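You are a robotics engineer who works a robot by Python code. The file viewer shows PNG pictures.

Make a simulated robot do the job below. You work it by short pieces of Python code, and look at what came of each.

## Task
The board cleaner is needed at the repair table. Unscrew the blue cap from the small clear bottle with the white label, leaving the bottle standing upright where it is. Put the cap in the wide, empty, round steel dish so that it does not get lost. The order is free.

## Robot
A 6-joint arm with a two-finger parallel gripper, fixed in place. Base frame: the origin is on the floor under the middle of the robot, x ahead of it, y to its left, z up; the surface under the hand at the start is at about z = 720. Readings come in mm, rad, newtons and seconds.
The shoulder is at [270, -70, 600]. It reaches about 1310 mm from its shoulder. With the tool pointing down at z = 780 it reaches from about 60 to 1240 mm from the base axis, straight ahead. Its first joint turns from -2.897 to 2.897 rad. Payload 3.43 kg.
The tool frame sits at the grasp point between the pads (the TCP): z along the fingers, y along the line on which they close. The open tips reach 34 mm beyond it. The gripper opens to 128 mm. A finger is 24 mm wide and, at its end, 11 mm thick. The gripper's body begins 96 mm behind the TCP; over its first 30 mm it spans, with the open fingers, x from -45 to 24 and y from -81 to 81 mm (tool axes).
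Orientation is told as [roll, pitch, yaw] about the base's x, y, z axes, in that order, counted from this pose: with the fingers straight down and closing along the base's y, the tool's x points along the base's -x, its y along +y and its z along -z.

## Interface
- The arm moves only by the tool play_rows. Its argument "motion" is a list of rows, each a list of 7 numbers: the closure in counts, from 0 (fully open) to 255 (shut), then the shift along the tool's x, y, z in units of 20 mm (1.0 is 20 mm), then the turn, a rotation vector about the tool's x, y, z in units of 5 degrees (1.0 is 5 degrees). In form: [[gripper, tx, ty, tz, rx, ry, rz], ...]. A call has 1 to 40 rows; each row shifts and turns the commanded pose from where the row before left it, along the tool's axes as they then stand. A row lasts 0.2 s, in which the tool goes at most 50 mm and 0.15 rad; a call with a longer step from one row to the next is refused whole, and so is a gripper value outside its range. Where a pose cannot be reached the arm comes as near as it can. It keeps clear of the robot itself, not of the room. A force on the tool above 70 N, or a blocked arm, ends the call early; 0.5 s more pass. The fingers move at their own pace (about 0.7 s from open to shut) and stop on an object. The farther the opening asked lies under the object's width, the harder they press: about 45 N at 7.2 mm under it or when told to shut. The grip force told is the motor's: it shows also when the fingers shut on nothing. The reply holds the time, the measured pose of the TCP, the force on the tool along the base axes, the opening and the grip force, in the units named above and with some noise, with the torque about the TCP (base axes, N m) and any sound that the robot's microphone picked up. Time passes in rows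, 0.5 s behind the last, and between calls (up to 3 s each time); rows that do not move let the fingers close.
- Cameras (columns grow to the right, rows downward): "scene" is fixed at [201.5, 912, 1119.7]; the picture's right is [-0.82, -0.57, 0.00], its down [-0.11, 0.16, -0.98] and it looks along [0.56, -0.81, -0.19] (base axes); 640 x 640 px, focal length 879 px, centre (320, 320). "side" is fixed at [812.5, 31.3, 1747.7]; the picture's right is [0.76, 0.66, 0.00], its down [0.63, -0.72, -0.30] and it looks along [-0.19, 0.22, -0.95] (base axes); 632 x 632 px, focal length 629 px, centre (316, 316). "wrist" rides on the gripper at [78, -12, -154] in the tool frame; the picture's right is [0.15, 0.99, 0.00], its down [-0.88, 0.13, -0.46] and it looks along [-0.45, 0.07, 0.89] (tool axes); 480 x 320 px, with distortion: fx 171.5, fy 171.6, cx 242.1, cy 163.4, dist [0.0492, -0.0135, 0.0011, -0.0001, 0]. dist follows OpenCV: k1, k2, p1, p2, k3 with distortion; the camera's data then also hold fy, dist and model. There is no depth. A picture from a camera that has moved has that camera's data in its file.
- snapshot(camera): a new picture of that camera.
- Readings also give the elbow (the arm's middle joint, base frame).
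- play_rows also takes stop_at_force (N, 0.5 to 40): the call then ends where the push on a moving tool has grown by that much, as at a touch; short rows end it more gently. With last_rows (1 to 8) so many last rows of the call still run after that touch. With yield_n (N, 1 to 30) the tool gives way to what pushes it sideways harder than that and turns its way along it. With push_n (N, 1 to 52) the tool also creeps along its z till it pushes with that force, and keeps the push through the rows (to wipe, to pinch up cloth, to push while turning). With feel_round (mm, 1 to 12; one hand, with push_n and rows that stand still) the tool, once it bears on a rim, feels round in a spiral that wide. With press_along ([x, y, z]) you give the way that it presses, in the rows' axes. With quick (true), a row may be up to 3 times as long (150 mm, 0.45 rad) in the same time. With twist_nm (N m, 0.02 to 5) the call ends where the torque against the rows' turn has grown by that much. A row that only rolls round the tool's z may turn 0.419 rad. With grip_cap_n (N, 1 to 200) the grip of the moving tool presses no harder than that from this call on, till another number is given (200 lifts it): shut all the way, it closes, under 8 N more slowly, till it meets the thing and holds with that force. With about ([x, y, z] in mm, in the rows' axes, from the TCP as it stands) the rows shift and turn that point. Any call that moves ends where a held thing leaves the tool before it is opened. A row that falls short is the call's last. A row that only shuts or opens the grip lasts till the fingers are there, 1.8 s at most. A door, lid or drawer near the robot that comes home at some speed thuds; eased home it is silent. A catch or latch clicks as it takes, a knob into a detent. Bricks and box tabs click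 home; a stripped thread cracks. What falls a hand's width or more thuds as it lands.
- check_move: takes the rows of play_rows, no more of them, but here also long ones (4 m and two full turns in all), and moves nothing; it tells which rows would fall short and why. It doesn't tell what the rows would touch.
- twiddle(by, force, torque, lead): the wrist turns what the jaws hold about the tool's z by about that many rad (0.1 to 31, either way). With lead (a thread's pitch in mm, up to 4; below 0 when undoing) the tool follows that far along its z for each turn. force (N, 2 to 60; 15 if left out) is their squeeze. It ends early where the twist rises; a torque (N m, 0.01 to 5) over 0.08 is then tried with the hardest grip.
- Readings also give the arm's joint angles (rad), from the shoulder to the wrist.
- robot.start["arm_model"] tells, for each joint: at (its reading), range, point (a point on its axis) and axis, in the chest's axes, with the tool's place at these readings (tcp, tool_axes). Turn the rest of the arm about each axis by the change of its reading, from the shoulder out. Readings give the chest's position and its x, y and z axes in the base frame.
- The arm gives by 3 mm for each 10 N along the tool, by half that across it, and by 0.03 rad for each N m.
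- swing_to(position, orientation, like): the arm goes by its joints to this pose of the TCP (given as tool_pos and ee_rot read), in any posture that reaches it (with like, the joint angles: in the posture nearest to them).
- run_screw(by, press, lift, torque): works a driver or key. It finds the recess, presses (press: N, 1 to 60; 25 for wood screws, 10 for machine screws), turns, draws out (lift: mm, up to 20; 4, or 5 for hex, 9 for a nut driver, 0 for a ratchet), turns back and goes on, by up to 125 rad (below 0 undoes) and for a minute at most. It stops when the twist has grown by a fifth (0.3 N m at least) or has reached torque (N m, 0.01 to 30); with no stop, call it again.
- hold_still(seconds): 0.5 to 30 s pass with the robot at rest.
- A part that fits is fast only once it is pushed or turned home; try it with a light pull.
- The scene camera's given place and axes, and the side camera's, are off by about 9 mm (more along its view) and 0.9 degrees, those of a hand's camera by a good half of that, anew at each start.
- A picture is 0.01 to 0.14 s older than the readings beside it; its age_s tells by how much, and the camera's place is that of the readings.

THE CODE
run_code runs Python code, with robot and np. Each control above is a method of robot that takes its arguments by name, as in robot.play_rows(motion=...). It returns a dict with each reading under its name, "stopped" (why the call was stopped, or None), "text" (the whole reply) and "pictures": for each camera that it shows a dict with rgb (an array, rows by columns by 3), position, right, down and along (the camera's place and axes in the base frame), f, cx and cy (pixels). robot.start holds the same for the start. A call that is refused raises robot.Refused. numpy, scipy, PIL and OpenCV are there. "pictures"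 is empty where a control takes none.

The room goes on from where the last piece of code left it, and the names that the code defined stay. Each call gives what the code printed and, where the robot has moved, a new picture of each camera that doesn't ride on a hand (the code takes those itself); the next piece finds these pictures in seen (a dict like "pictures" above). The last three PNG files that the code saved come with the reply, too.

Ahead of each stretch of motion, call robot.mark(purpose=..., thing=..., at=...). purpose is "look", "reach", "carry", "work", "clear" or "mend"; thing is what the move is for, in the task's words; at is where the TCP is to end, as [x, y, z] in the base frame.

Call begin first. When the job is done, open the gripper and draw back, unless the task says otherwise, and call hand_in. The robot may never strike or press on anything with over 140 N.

Request:
begin()

```text
The code runs in /workdir/runs/start0.
t: 0.0
tool_pos: [409.7, 427.3, 1061.6]
ee_rot: [0.0, 0.002, 0.0]
contact_force: [-0.3, 0.4, 0.3]
wrist_torque: [0.01, -0.01, -0.02]
opening: 128.0
grip_force: 0.0
joint angles: [-1.297, 0.003, 0.0, 1.363, 0.0, 1.775, 1.297]
elbow: [282.5, -26.6, 1174.2]
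chest position: [270.8, 0.3, 598.2]
chest axes: [[1.0, 0.0004, -0.0012], [-0.0004, 1.0, -0.0004], [0.0012, 0.0004, 1.0]]
at 0 s; pictures: scene, side
```

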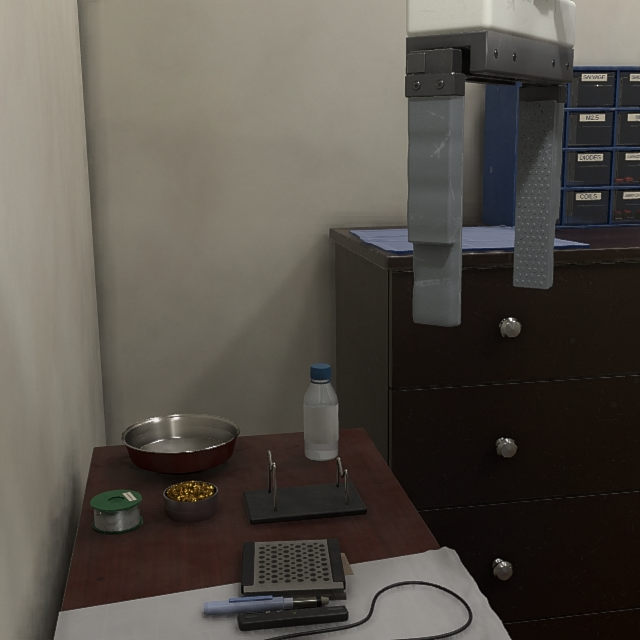

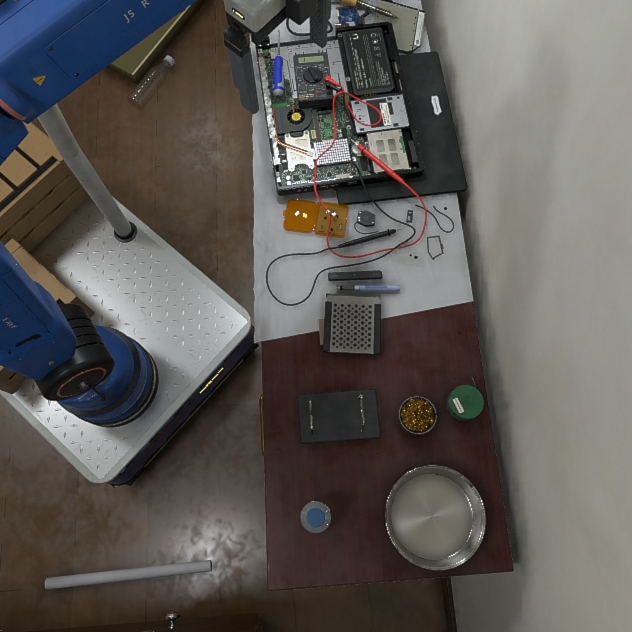

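```python
import numpy as np, cv2
from PIL import Image
print(robot.start.keys())
print(robot.start['text'])
print(robot.start['arm_model'])
P={}
for c in ['scene','side','wrist']:
    r=robot.snapshot(camera=c)
    p=r['pictures'][c]; P[c]=p
    print(c,{k:v for k,v in p.items() if k!='rgb'})
def crop(p,box,s,name):
    im=Image.fromarray(p['rgb']).crop(box); im=im.resize((im.width*s,im.height*s),Image.BICUBIC); im.save(name)
crop(P['scene'],(230,340,410,540),5,'a.png')
crop(P['side'],(260,370,520,600),4,'b.png')
crop(P['wrist'],(0,0,480,320),2,'c.png')
```

```text
dict_keys(['stopped', 'text', 't', 'tool_pos', 'ee_rot', 'contact_force', 'wrist_torque', 'opening', 'grip_force', 'joint angles', 'elbow', 'chest position', 'chest axes', 'pictures', 'arm_model'])
t: 0.0
tool_pos: [409.7, 427.3, 1061.6]
ee_rot: [0.0, 0.002, 0.0]
contact_force: [-0.3, 0.4, 0.3]
wrist_torque: [0.01, -0.01, -0.02]
opening: 128.0
grip_force: 0.0
joint angles: [-1.297, 0.003, 0.0, 1.363, 0.0, 1.775, 1.297]
elbow: [282.5, -26.6, 1174.2]
chest position: [270.8, 0.3, 598.2]
chest axes: [[1.0, 0.0004, -0.0012], [-0.0004, 1.0, -0.0004], [0.0012, 0.0004, 1.0]]
{'at': [-1.29765, 0.00384, 0.0, 1.36328, -0.00035, 1.77448, 1.29713], 'range': [[-2.86234, 2.86234], [-1.46608, 2.05949], [0.0, 0.0], [0.03491, 2.56563], [-2.86234, 2.86234], [-2.00713, 2.00713], [-3.00197, 3.00197]], 'point': [[-0.5, -70.2, -163.5], [-0.7, -70.2, 1.5], [-0.8, -69.7, 173.2], [11.3, -25.1, 573.8], [49.9, 113.2, 649.4], [137.4, 425.9, 716.7], [137.6, 425.9, 646.7]], 'axis': [[0.0012, 0.0004, -1.0], [-0.9629, 0.2698, -0.0011], [0.0, 0.0, 0.0], [-0.9629, 0.2698, -0.0011], [0.2639, 0.9429, 0.2031], [-0.9629, 0.2698, -0.0014], [0.0015, 0.0003, -1.0]], 'slides': [False, False, False, False, False, False, False], 'tcp': [137.8, 425.9, 465.7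], 'tool_axes': [[-1.0, -0.0004, -0.0015], [-0.0004, 1.0, 0.0003], [0.0015, 0.0003, -1.0]]}
scene {'position': array([ 201.5,  912. , 1119.7]), 'right': array([-0.8228, -0.5684,  0.    ]), 'down': array([-0.1092,  0.1581, -0.9814]), 'along': array([ 0.5578, -0.8074, -0.1922]), 'f': 879.2, 'cx': 320.0, 'cy': 320.0, 'age_s': 0.092}
side {'position': array([ 812.5,   31.3, 1747.7]), 'right': array([0.7557, 0.655 , 0.    ]), 'down': array([ 0.6254, -0.7216, -0.297 ]), 'along': array([-0.1945,  0.2244, -0.9549]), 'f': 629.0, 'cx': 316.0, 'cy': 316.0, 'age_s': 0.073}
wrist {'position': array([ 333.6,  417.1, 1215.6]), 'right': array([-0.1469,  0.9891, -0.0021]), 'down': array([0.8807, 0.1317, 0.4551]), 'along': array([ 0.4505,  0.065 , -0.8904]), 'f': 171.5, 'cx': 242.1, 'cy': 163.4, 'fy': 171.6, 'dist': array([ 0.0492, -0.0135,  0.0011, -0.0001,  0.    ]), 'model': 'radial', 'age_s': 0.065}
at 0 s; pictures: a.png, b.png, c.png
```

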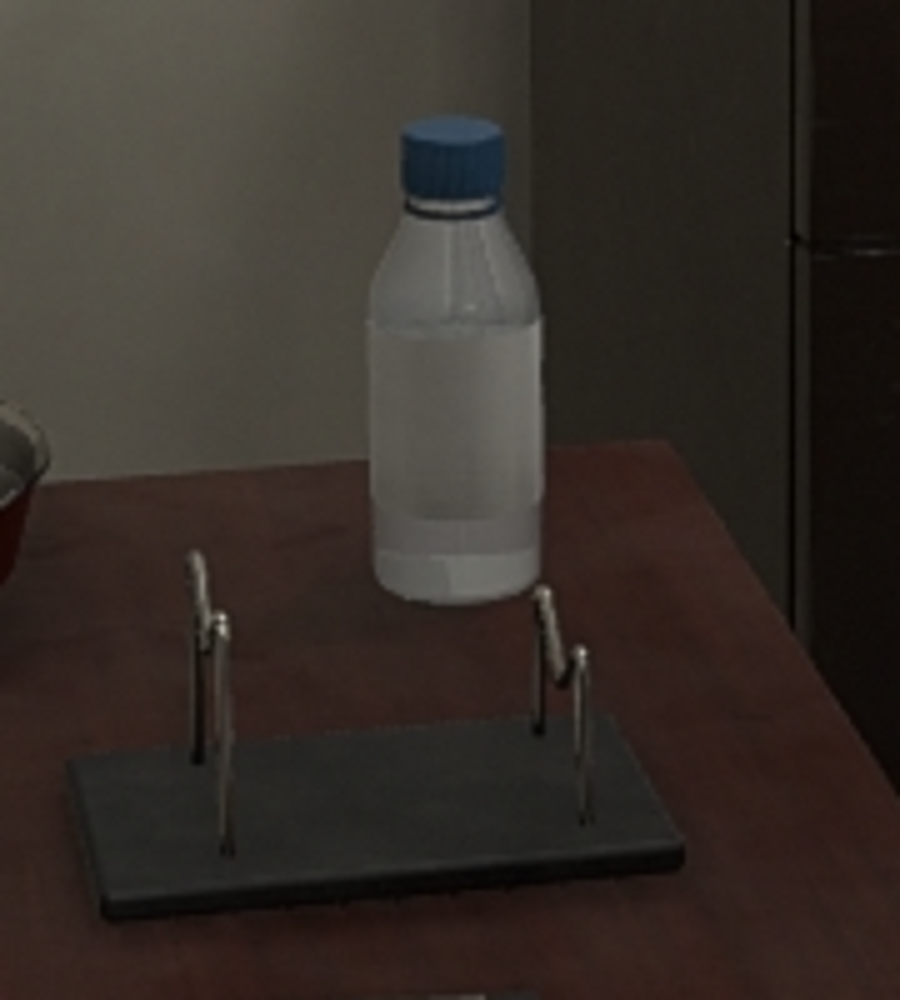

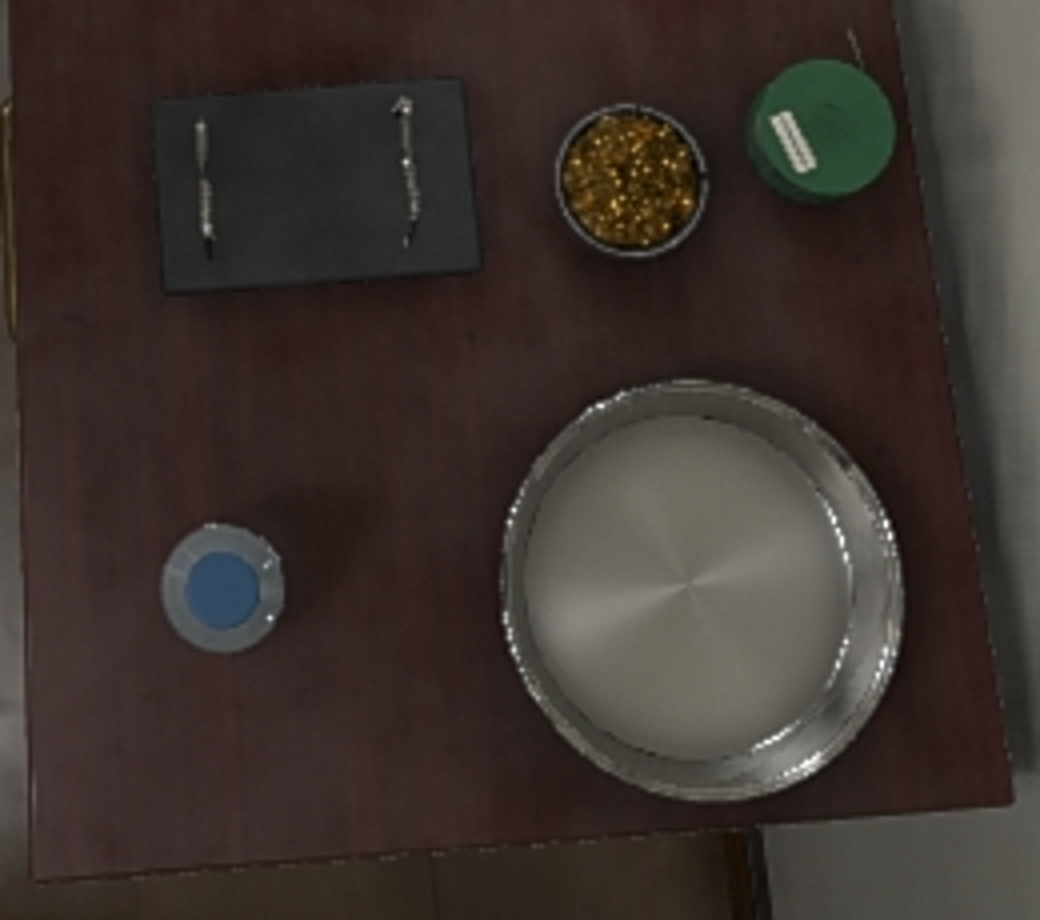

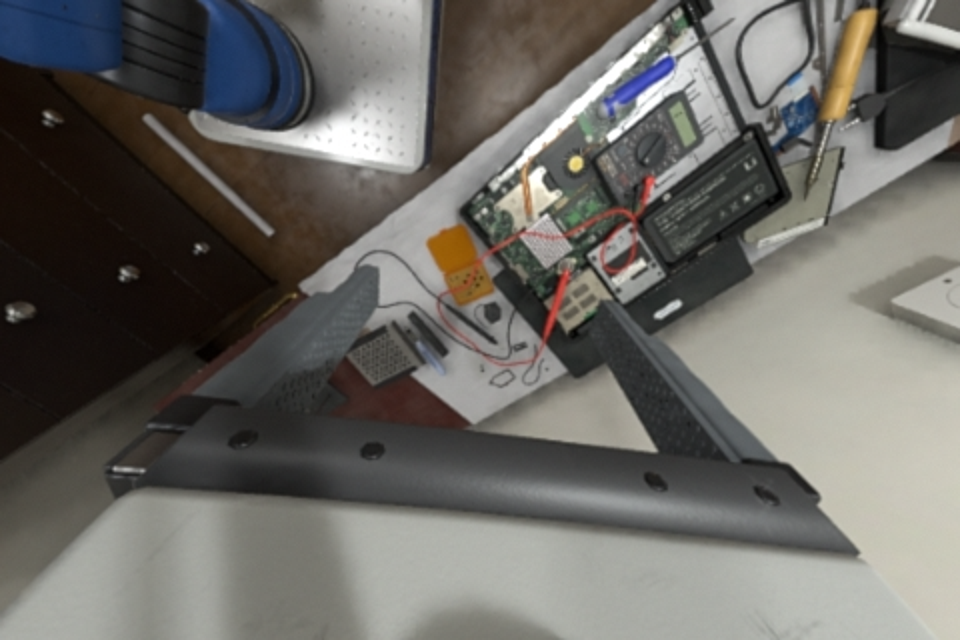

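```python
def ray(p,u,v):
    if 'dist' in p:
        K=np.array([[p['f'],0,p['cx']],[0,p['fy'],p['cy']],[0,0,1]])
        x,y=cv2.undistortPoints(np.array([[[u,v]]],float),K,np.array(p['dist'])).ravel()
    else:
        x,y=(u-p['cx'])/p['f'],(v-p['cy'])/p['f']
    d=x*p['right']+y*p['down']+p['along']; return np.array(p['position'],float),d/np.linalg.norm(d)
def atz(p,u,v,z):
    o,d=ray(p,u,v); return o+d*(z-o[2])/d[2]
def tri(rs):
    A=sum(np.eye(3)-np.outer(d,d) for o,d in rs); b=sum((np.eye(3)-np.outer(d,d))@o for o,d in rs)
    x=np.linalg.solve(A,b); return x,[np.linalg.norm(np.cross(x-o,d)) for o,d in rs]
def proj(p,X):
    X=np.atleast_2d(X)-p['position']; c=np.stack([X@p['right'],X@p['down'],X@p['along']],1)
    if 'dist' in p:
        K=np.array([[p['f'],0,p['cx']],[0,p['fy'],p['cy']],[0,0,1]])
        return cv2.projectPoints(c,np.zeros(3),np.zeros(3),K,np.array(p['dist']))[0].reshape(-1,2)
    return c[:,:2]/c[:,2:]*p['f']+[p['cx'],p['cy']]
np.set_printoptions(precision=3,suppress=True)
sc,sd=P['scene'],P['side']
cap=tri([ray(sc,230+453/5,340+130/5),ray(sd,260+223/4,370+591/4)]);print('cap',cap)
print('tablecorner',tri([ray(sc,230+665/5,340+440/5),ray(sd,260+33/4,370+882/4)]))
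print('tablecorner2',tri([ray(sc,94,447.5),ray(sd,260+1014/4,370+803/4)]))
print('stand corner',tri([ray(sc,230+683/5,340+846/5),ray(sd,260+153/4,370+100/4)]))
print('stand corner',tri([ray(sc,230+103/5,340+902/5),ray(sd,260+462/4,370+79/4)]))
print('dish',tri([ray(sc,181,433),ray(sd,260+703/4,370+590/4)]))
d=(cap[0]-sc['position'])@sc['along']
print('capdia',104/5*d/sc['f'],'bottle dia',174/5*d/sc['f'],'cap h',55/5*d/sc['f'])
print('bottle foot',atz(sc,230+458/5,340+578/5,720))
d=(cap[0]-sd['position'])@sd['along']; print(74/4*d/sd['f'])
print(atz(sd,260+688/4,370+585/4,722))
for c,n in(('scene','a'),('side','b')):
    im=(255*(P[c]['rgb']/255.)**0.6).astype(np.uint8); Image.fromarray(im).resize((1280,1280),Image.BICUBIC).save(n+'.png')
```

```text
cap (array([816.065,  24.081, 848.932]), [np.float64(1.6937350324065714), np.float64(1.6937350324067406)])
tablecorner (array([ 830.392, -101.43 ,  730.593]), [np.float64(2.2158604107092823), np.float64(2.2158604107093414)])
tablecorner2 (array([1092.045,  160.564,  725.743]), [np.float64(2.445138016252066), np.float64(2.445138016252158)])
stand corner (array([670.65 , 147.802, 735.357]), [np.float64(2.1067536322412037), np.float64(2.1067536322412286)])
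stand corner (array([759.849, 236.88 , 732.652]), [np.float64(2.148100217447686), np.float64(2.1481002174476442)])
dish (array([950.635, 139.997, 766.968]), [np.float64(2.201459121678437), np.float64(2.2014591216783526)])
capdia 26.301683382134122 bottle dia 44.00473950472439 cap h 13.90954409632093
bottle foot [829.108  -0.163 720.   ]
25.174128305235392
[953.211 144.151 722.   ]
at 0 s; pictures: a.png, b.png
```

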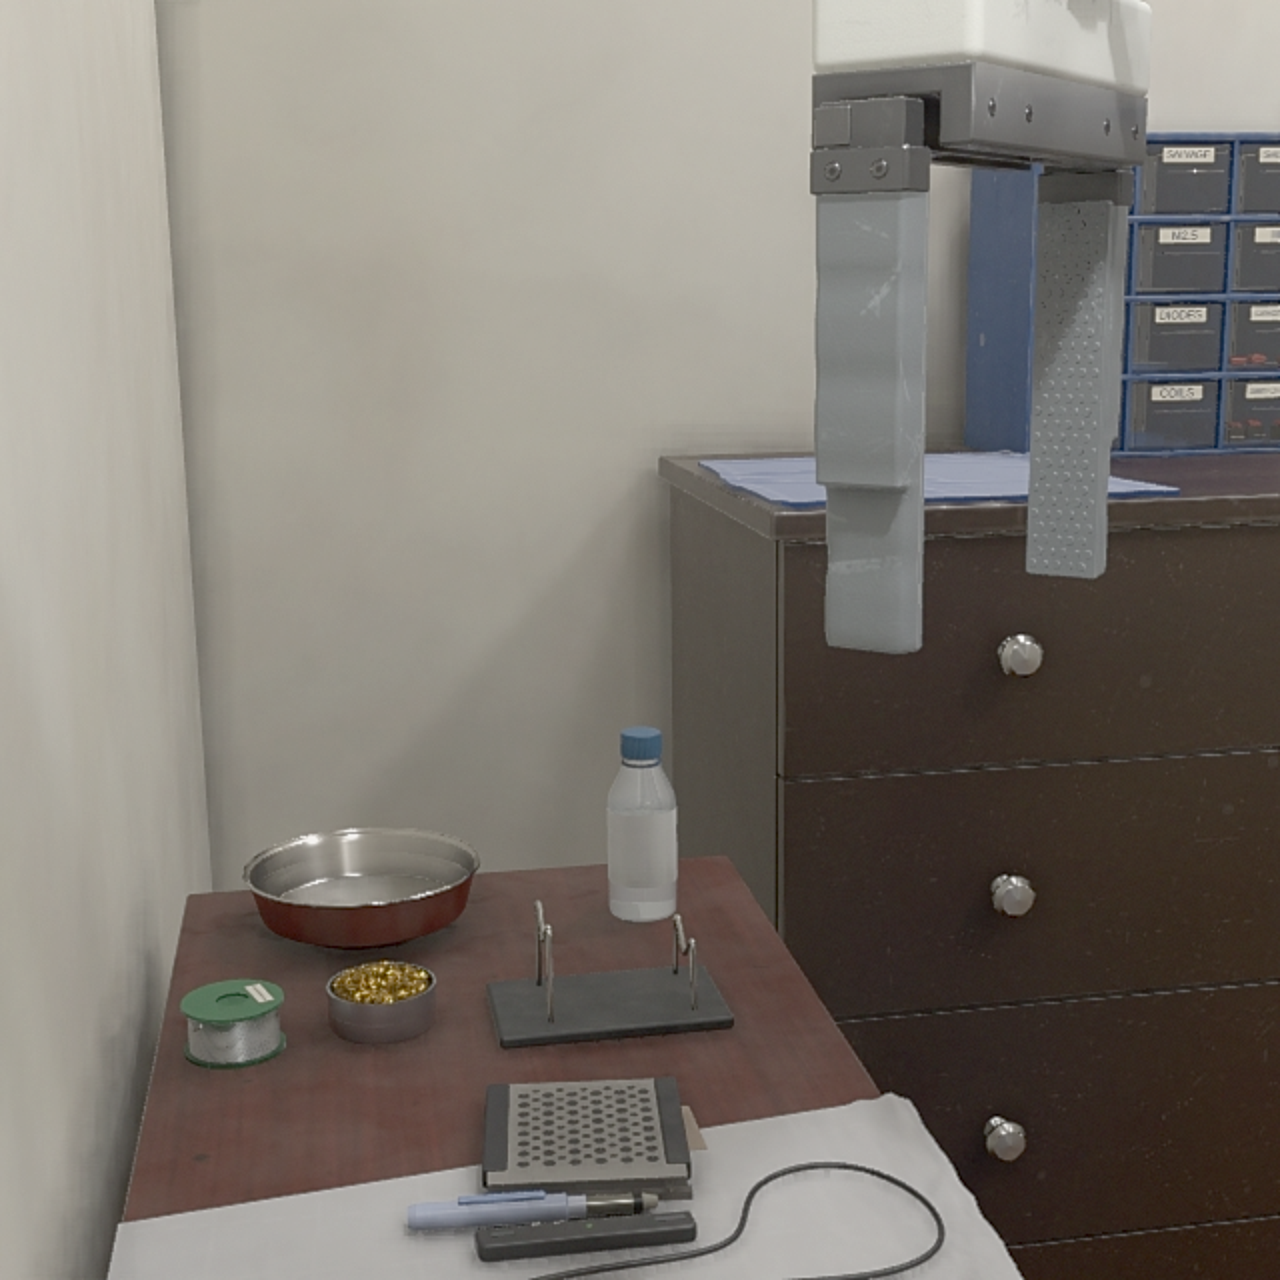

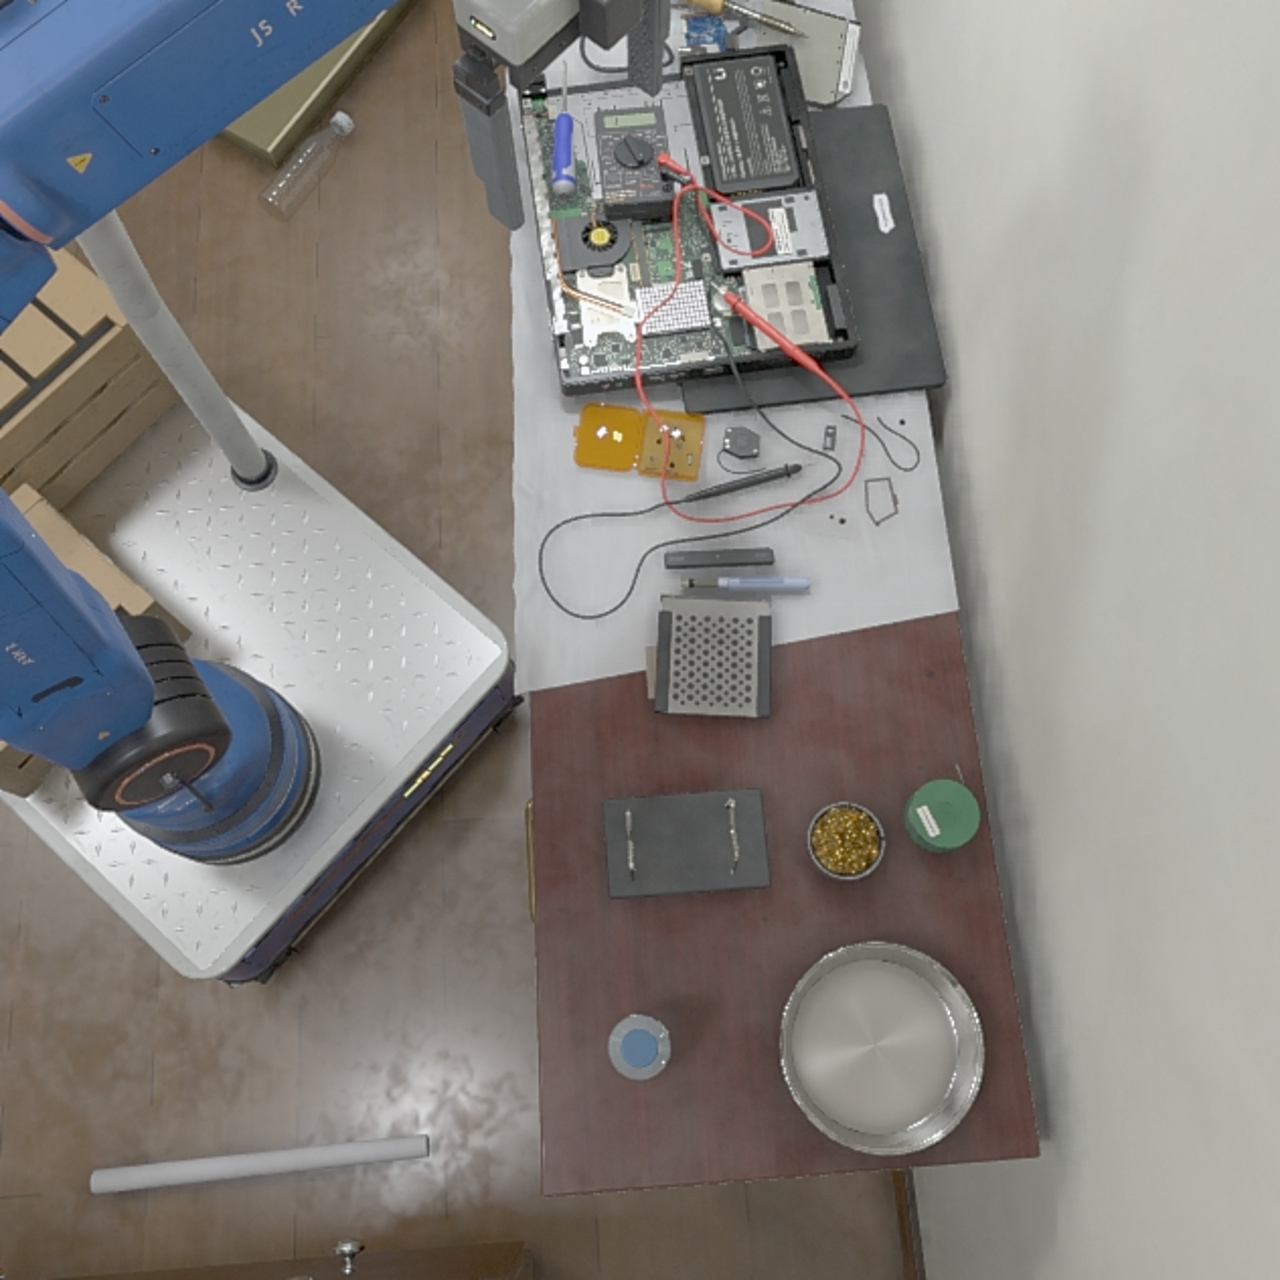

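```python
def avg(c,n=6):
    ims=[]
    for i in range(n):
        p=robot.snapshot(camera=c)['pictures'][c]; ims.append(p['rgb'].astype(float))
    p=dict(p); p['rgb']=np.mean(ims,0).round().astype(np.uint8); return p
def crop(p,box,s,name,g=0.6,pts=None):
    im=(255*(p['rgb']/255.)**g).astype(np.uint8)
    im=Image.fromarray(im).crop(box); im=np.array(im.resize((im.width*s,im.height*s),Image.BICUBIC))
    if pts is not None:
        for u,v in pts:
            cv2.circle(im,(int(round((u+.5-box[0])*s)),int(round((v+.5-box[1])*s))),2,(255,0,0),-1)
    Image.fromarray(im).save(name)
from scipy.spatial.transform import Rotation as Rot
R0=np.diag([-1.,1,-1])
def Rof(rpy): return Rot.from_euler('xyz',rpy).as_matrix()@R0
def pose(r): return np.array(r['tool_pos'],float),Rof(r['ee_rot'])
def tips(r):
    t,R=pose(r); w=r['opening']/2
    return np.array([t+R@[x,s*(w+k),34] for s in(-1,1) for x in(-12,12) for k in (0,11)])
P0={c:avg(c) for c in ['scene','side','wrist']}
r0=robot.start
crop(P0['side'],(100,500,400,632),4,'a.png',0.45)
crop(P0['scene'],(380,200,600,360),5,'b.png',0.6,proj(P0['scene'],tips(r0)))
crop(P0['side'],(190,0,370,140),6,'c.png',0.6,proj(P0['side'],tips(r0)))
for kn in[(510,327),(506,448),(502,570)]:
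    print(tri([ray(sc,*kn),ray(sd,172,617)]))
for z in (0,300,600,900,1000): print(z,atz(sd,262,614,z))
o,d=ray(sc,388,253)
for s in (1100,1200,1300,1400):print(o+d*s)
```

```text
(array([ 712.057, -208.319,  866.392]), [np.float64(50.026151119466626), np.float64(50.0261511194665)])
(array([ 712.888, -249.781,  677.79 ]), [np.float64(36.648464653994026), np.float64(36.64846465399437)])
(array([ 713.527, -296.042,  464.189]), [np.float64(21.49545004027626), np.float64(21.495450040276232)])
0 [ 871.39  -245.789    0.   ]
300 [ 861.281 -198.225  300.   ]
600 [ 851.172 -150.662  600.   ]
900 [ 841.064 -103.098  900.   ]
1000 [ 837.694  -87.244 1000.   ]
[751.013 -32.219 991.299]
[ 800.968 -118.057  979.627]
[ 850.924 -203.895  967.954]
[ 900.88  -289.733  956.281]
at 0 s; pictures: a.png, b.png, c.png
```

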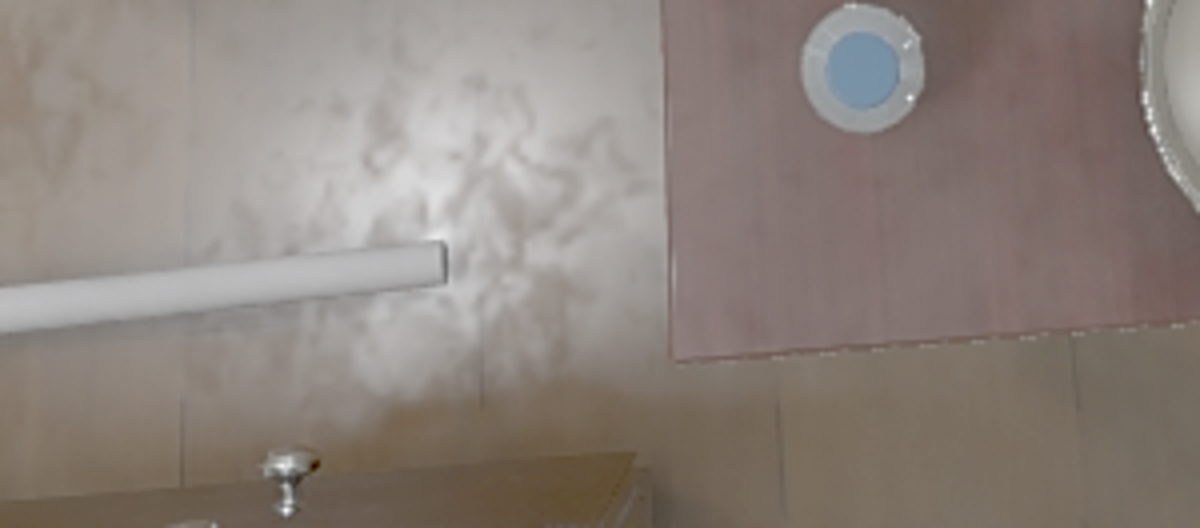

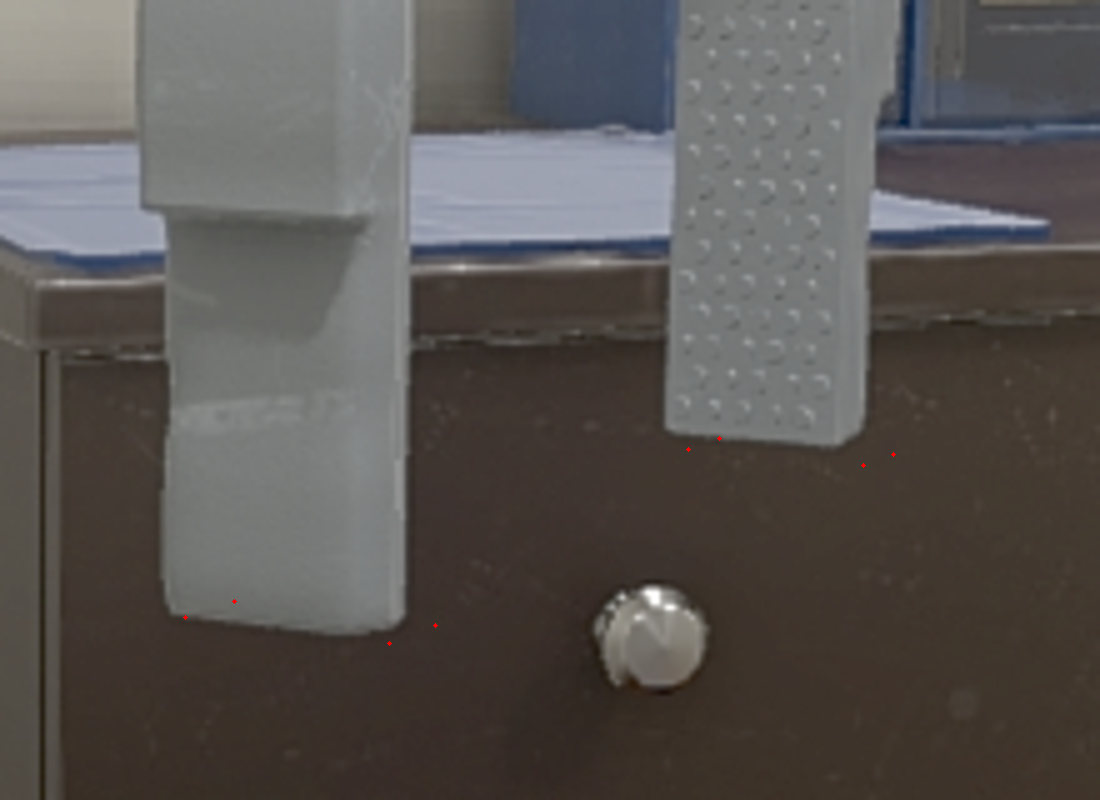

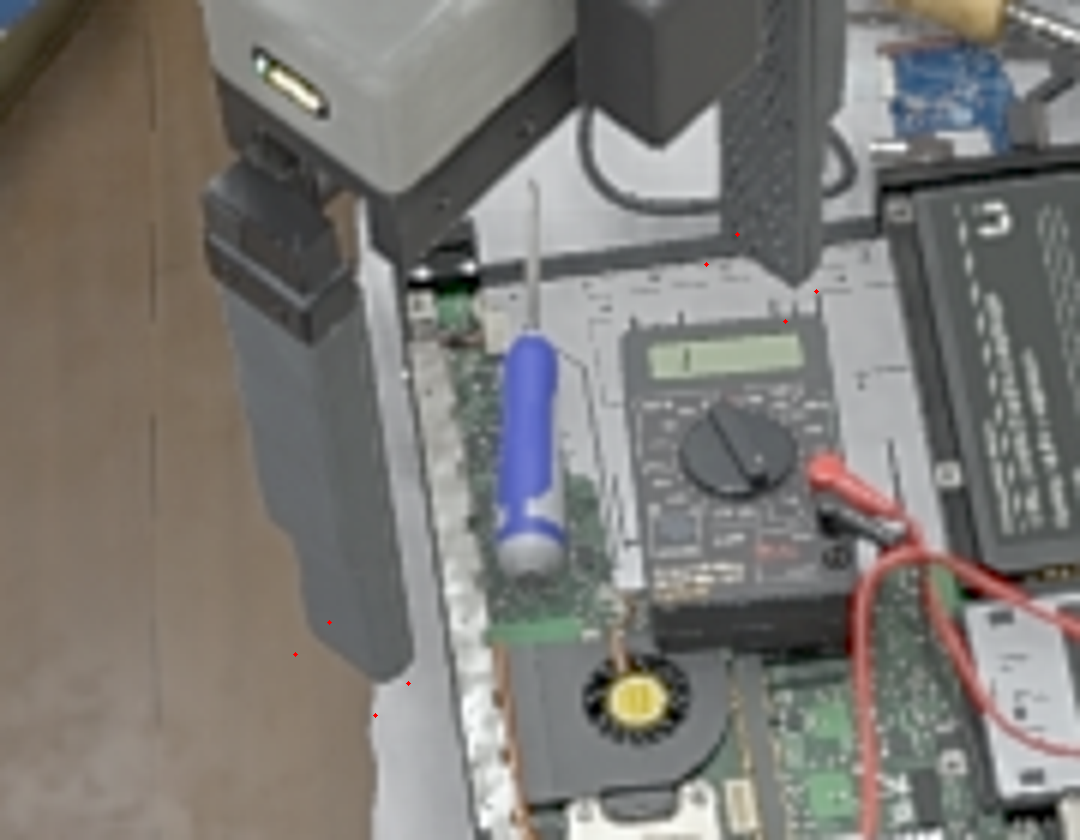

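```python
print(tri([ray(sc,230+453/5-.5+5,340+130/5-.5+3),ray(sd,260+223/4-.5-2,370+591/4-.5+5.5)]))
print(tri([ray(sc,230+665/5-.5+5,340+440/5-.5+3),ray(sd,260+33/4-.5-2,370+882/4-.5+5.5)]))
def rows_from(t,R,poses):
    rows=[]
    for (t1,R1,g) in poses:
        d=R.T@(np.array(t1)-t)/20; w=Rot.from_matrix(R.T@R1).as_rotvec()/np.radians(5)
        rows.append([float(g)]+[float(x) for x in d]+[float(x) for x in w]); t,R=np.array(t1,float),R1
    return rows
def ease(n,a=0.25):
    s=(np.arange(n)+.5)/n; v=np.minimum(1,np.minimum(s,1-s)/a); return np.cumsum(v)/v.sum()
def cnt(w): return 255*(1-w/128)
t,R=pose(r0)
YAW=-2.54
goal=np.array([818,19,903.])
n=24; S=ease(n)
poses=[]
for s in S:
    p=t+(goal-t)*s; p[2]=t[2]+(goal[2]-t[2])*s**1.6
    poses.append((p,Rof([0,0,YAW*s]),round(cnt(128+(56-128)*s))))
rows=rows_from(t,R,poses)
print(np.abs(np.array(rows)).max(0))
print(robot.check_move(motion=rows)['text'])
```

```text
(array([816.505,  16.044, 843.929]), [np.float64(3.2221610553081326), np.float64(3.222161055308272)])
(array([ 830.777, -110.813,  724.202]), [np.float64(4.051767055354958), np.float64(4.051767055355287)])
[143.      1.601   1.489   0.619   0.      0.023   1.617]
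every row is in reach
at 0 s; pictures: scene, side
```

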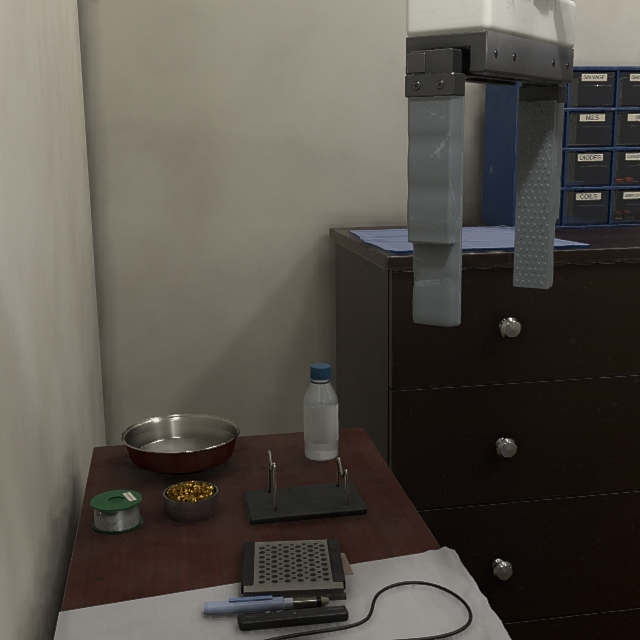

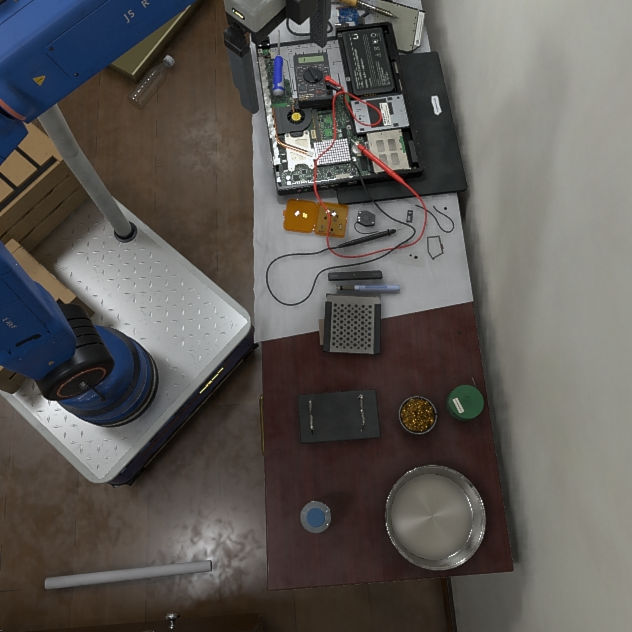

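```python
robot.mark(purpose="reach",thing="blue cap",at=[818,19,864])
r=robot.play_rows(motion=rows); print(r['text'])
P1={c:avg(c) for c in ['scene','side','wrist']}; r1=r
crop(P1['scene'],(270,290,370,410),8,'a.png',0.6,proj(P1['scene'],tips(r)))
crop(P1['wrist'],(160,80,340,220),6,'b.png',0.7,proj(P1['wrist'],np.vstack([tips(r),[[818,19,843]]])))
crop(P1['wrist'],(0,0,480,320),2,'c.png',0.7)
```

```text
t: 6.1
tool_pos: [815.4, 17.6, 905.6]
ee_rot: [0.001, 0.003, -2.542]
contact_force: [-0.4, 0.2, -0.5]
wrist_torque: [0.0, -0.03, 0.01]
opening: 57.2
grip_force: 0.2
joint angles: [-0.162, 0.03, 0.0, 1.656, 0.0, 1.45, 2.704]
elbow: [329.2, -59.2, 1170.3]
joints allow a turn about the tool's z of: [0.175, -5.585]
chest position: [270.4, -0.2, 598.5]
chest axes: [[1.0, 0.0, -0.0016], [0.0, 1.0, 0.0005], [0.0016, -0.0005, 1.0]]
at 6 s; pictures: scene, side, a.png, b.png, c.png
```

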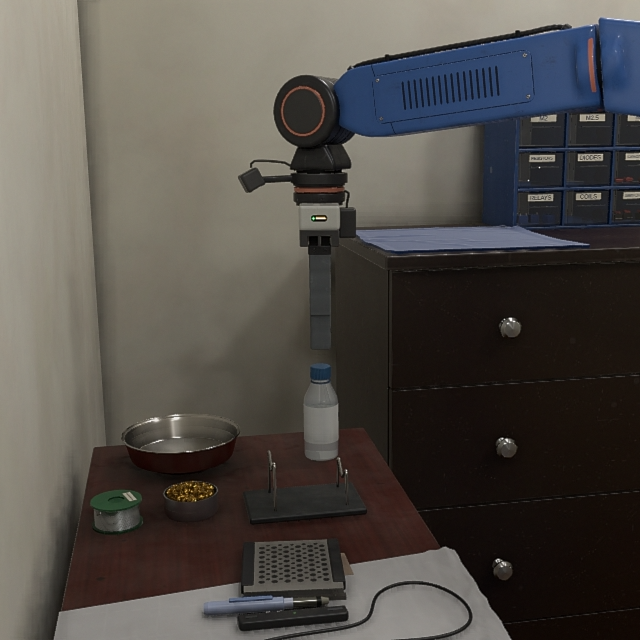

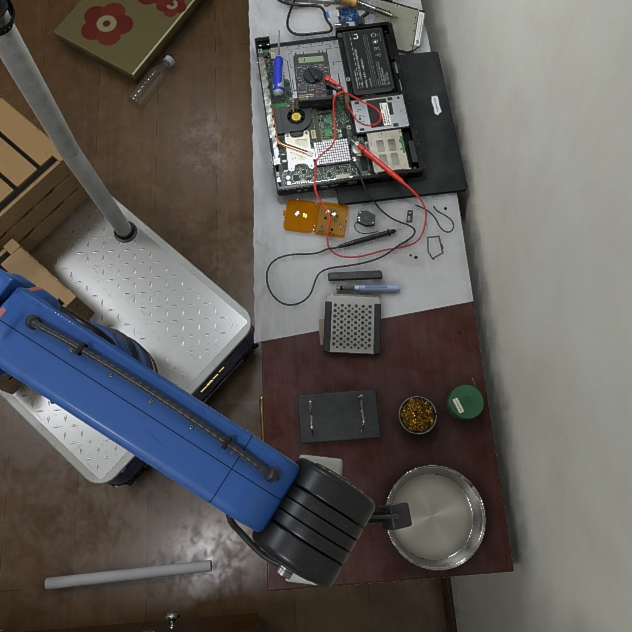

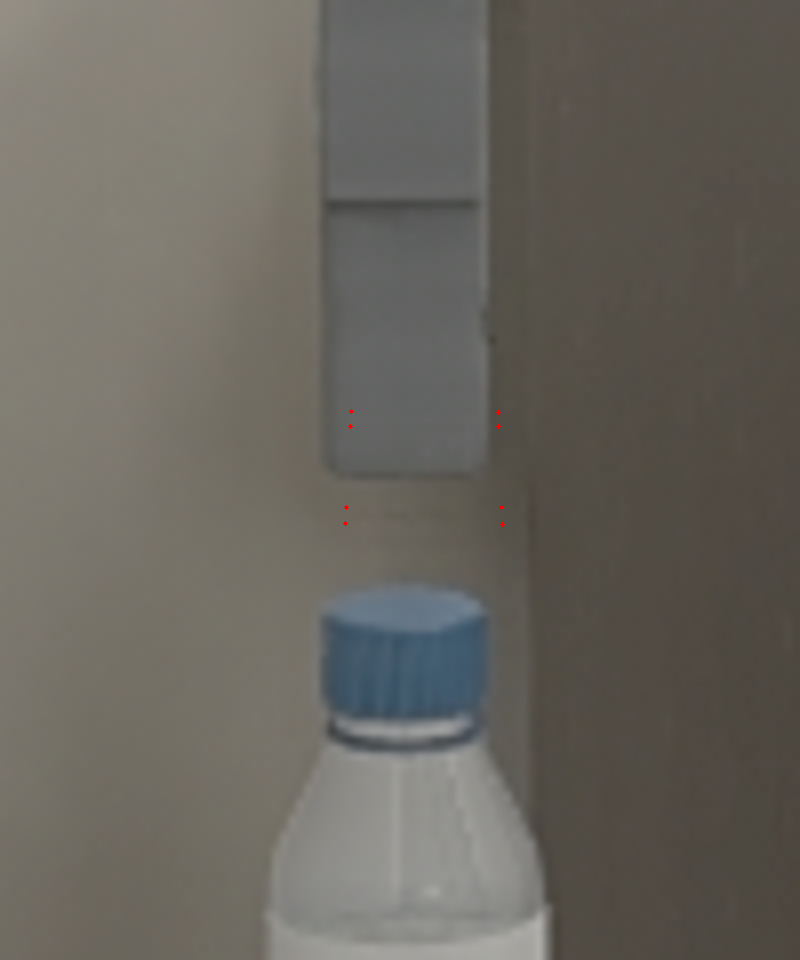

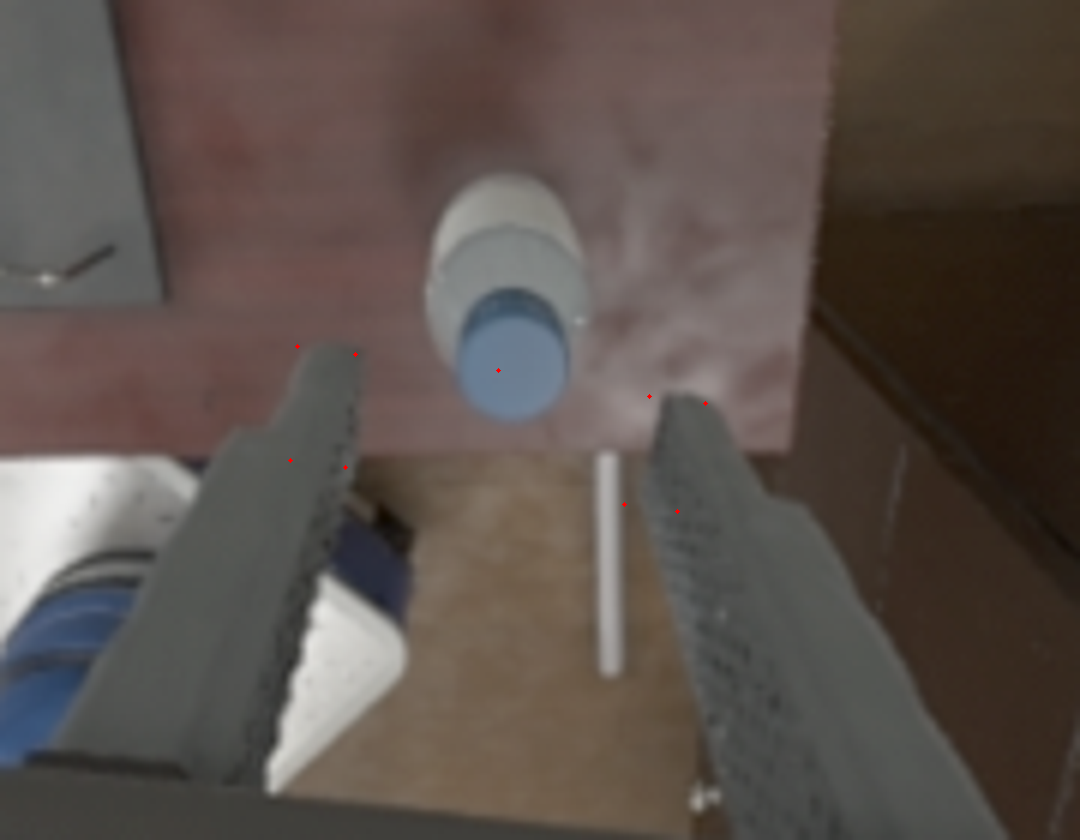

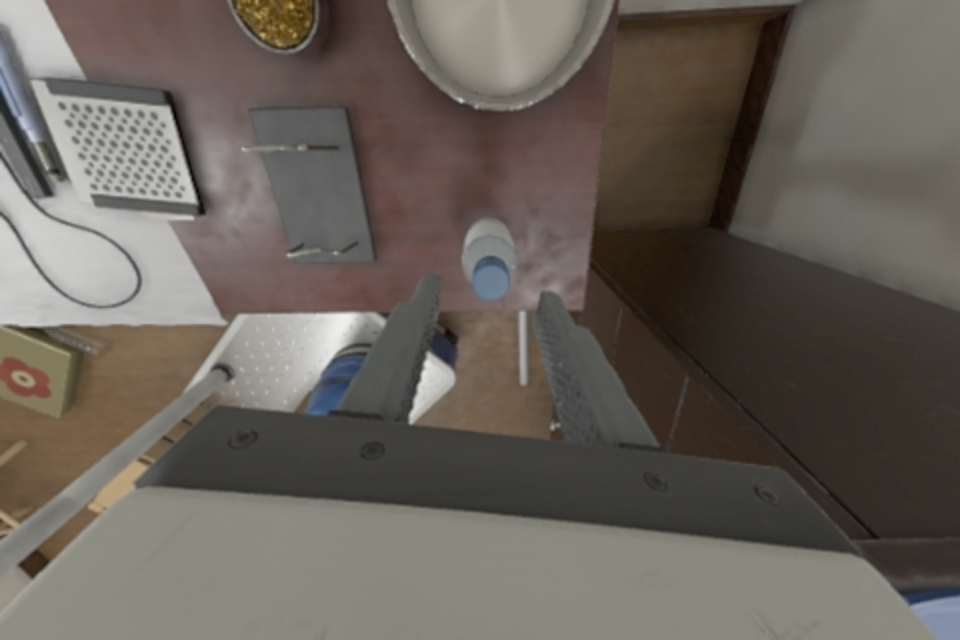

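```python
s1,w1=P1['scene'],P1['wrist']
def S(u,v): return ray(s1,270+u/8-.5+2.3,290+v/8-.5+6.1)
def W(u,v): return ray(w1,160+(u-10)/6-.5,80+(v+4.5)/6-.5)
X,e=tri([S(405,609),W(513,367)]); print(X,e)
t,R=pose(r1); print('in tool',R.T@(X-t))
def zon(o,d,xy):
    s=((np.array(xy)-o[:2])@d[:2])/(d[:2]@d[:2]); return o+d*s
print('cap bottom',zon(*S(405,700),X[:2]),'ring',zon(*S(405,726),X[:2]))
dv=np.array([.57,-.82])
print('cap front bottom',zon(*S(405,721),X[:2]-13*dv),'front top',zon(*S(405,632),X[:2]-13*dv))
print('foot',zon(*ray(s1,321.6+2.3,340+604/5-.5+6.1),X[:2]-21*dv))
g=s1['rgb'].astype(float)
for v0,v1 in((335,345),(370,376)):
    print(np.round(g[v0:v1,305:337,2].mean(0)-g[v0:v1,305:337,0].mean(0)))
    print(np.round(g[v0:v1,305:337,0].mean(0)))
crop(s1,(280,350,360,470),8,'a.png',0.7)
```

```text
[817.116  16.541 839.485] [np.float64(0.6433494749256036), np.float64(0.6433494749257138)]
in tool [ 0.621  1.776 66.119]
cap bottom [816.612  16.195 824.736] ring [816.61   16.194 820.442]
cap front bottom [809.262  26.896 824.833] front top [809.268  26.901 839.327]
foot [803.14   32.389 720.508]
[-14. -14. -14. -13. -11.  -7.  -3.  -1.  -0.   0.   0.   0.   0.  -0.
   0.   1.   1.   0.   0.   0.   0.  -0.   0.   0.  -0.  -3.  -7.  -9.
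 -10. -10. -10. -10.]
[64. 64. 63. 63. 62. 50. 48. 52. 53. 53. 54. 54. 54. 53. 53. 52. 53. 53.
 53. 53. 53. 53. 54. 55. 55. 58. 39. 39. 40. 40. 40. 42.]
[-13. -13. -13. -11.  -5.   8.  21.  28.  31.  32.  33.  33.  34.  34.
  33.  34.  35.  36.  37.  36.  37.  36.  36.  34.  31.  20.   4.  -6.
  -8.  -9.  -9. -10.]
[72. 72. 72. 71. 71. 43. 28. 25. 25. 27. 26. 24. 28. 29. 23. 27. 28. 26.
 27. 28. 26. 27. 26. 26. 26. 32. 45. 48. 48. 48. 49. 43.]
at 6 s; pictures: a.png
```

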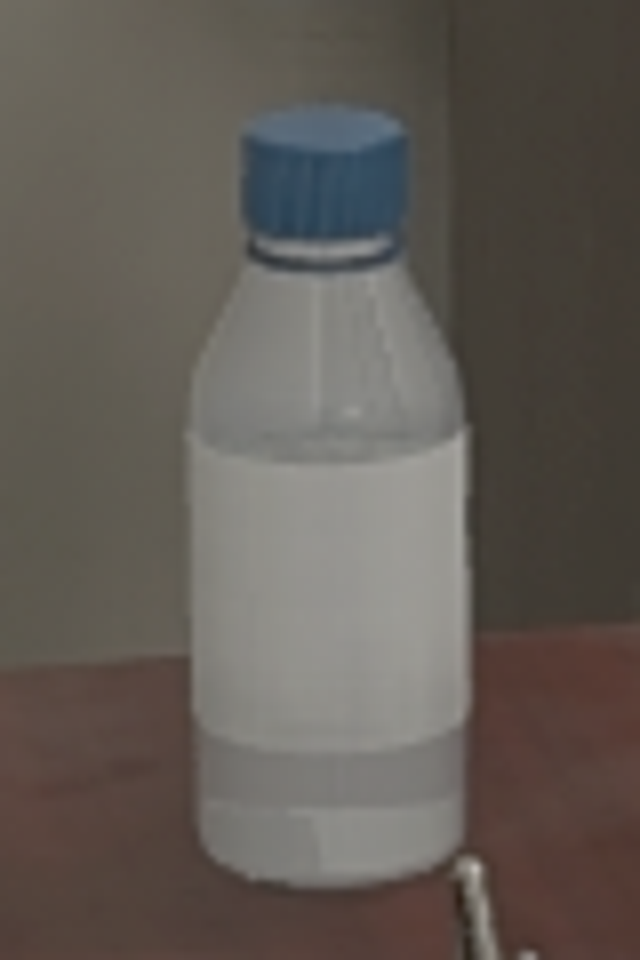

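```python
t,R=pose(r1)
goal=np.array([816.7,16.3,861.])
robot.mark(purpose="reach",thing="blue cap",at=list(goal))
poses=[(t+(goal-t)*s,R,round(cnt(56+(40-56)*s))) for s in ease(6,0.4)]
r=robot.play_rows(motion=rows_from(t,R,poses)); print(r['text'])
P2={c:avg(c) for c in ['scene','wrist']}; r2=r
crop(P2['scene'],(280,350,360,470),8,'a.png',0.7,proj(P2['scene'],tips(r))-[2.3,6.1])
crop(P2['wrist'],(190,90,310,190),8,'b.png',0.7,proj(P2['wrist'],np.vstack([tips(r),[pose(r)[0]+pose(r)[1]@[0,0,r['tool_pos'][2]-839.5]]]))+[10/6,-4.5/6])
```

```text
t: 7.6
tool_pos: [819.3, 18.2, 861.8]
ee_rot: [-0.001, 0.001, -2.542]
contact_force: [-0.4, -0.4, 0.4]
wrist_torque: [-0.02, -0.02, -0.01]
opening: 41.2
grip_force: 0.1
joint angles: [-0.159, 0.04, 0.0, 1.733, 0.002, 1.367, 2.7]
elbow: [334.9, -59.5, 1171.8]
joints allow a turn about the tool's z of: [0.175, -5.585]
chest position: [270.5, -0.2, 598.5]
chest axes: [[1.0, 0.0, -0.0016], [0.0, 1.0, 0.0005], [0.0016, -0.0005, 1.0]]
at 8 s; pictures: scene, side, a.png, b.png
```

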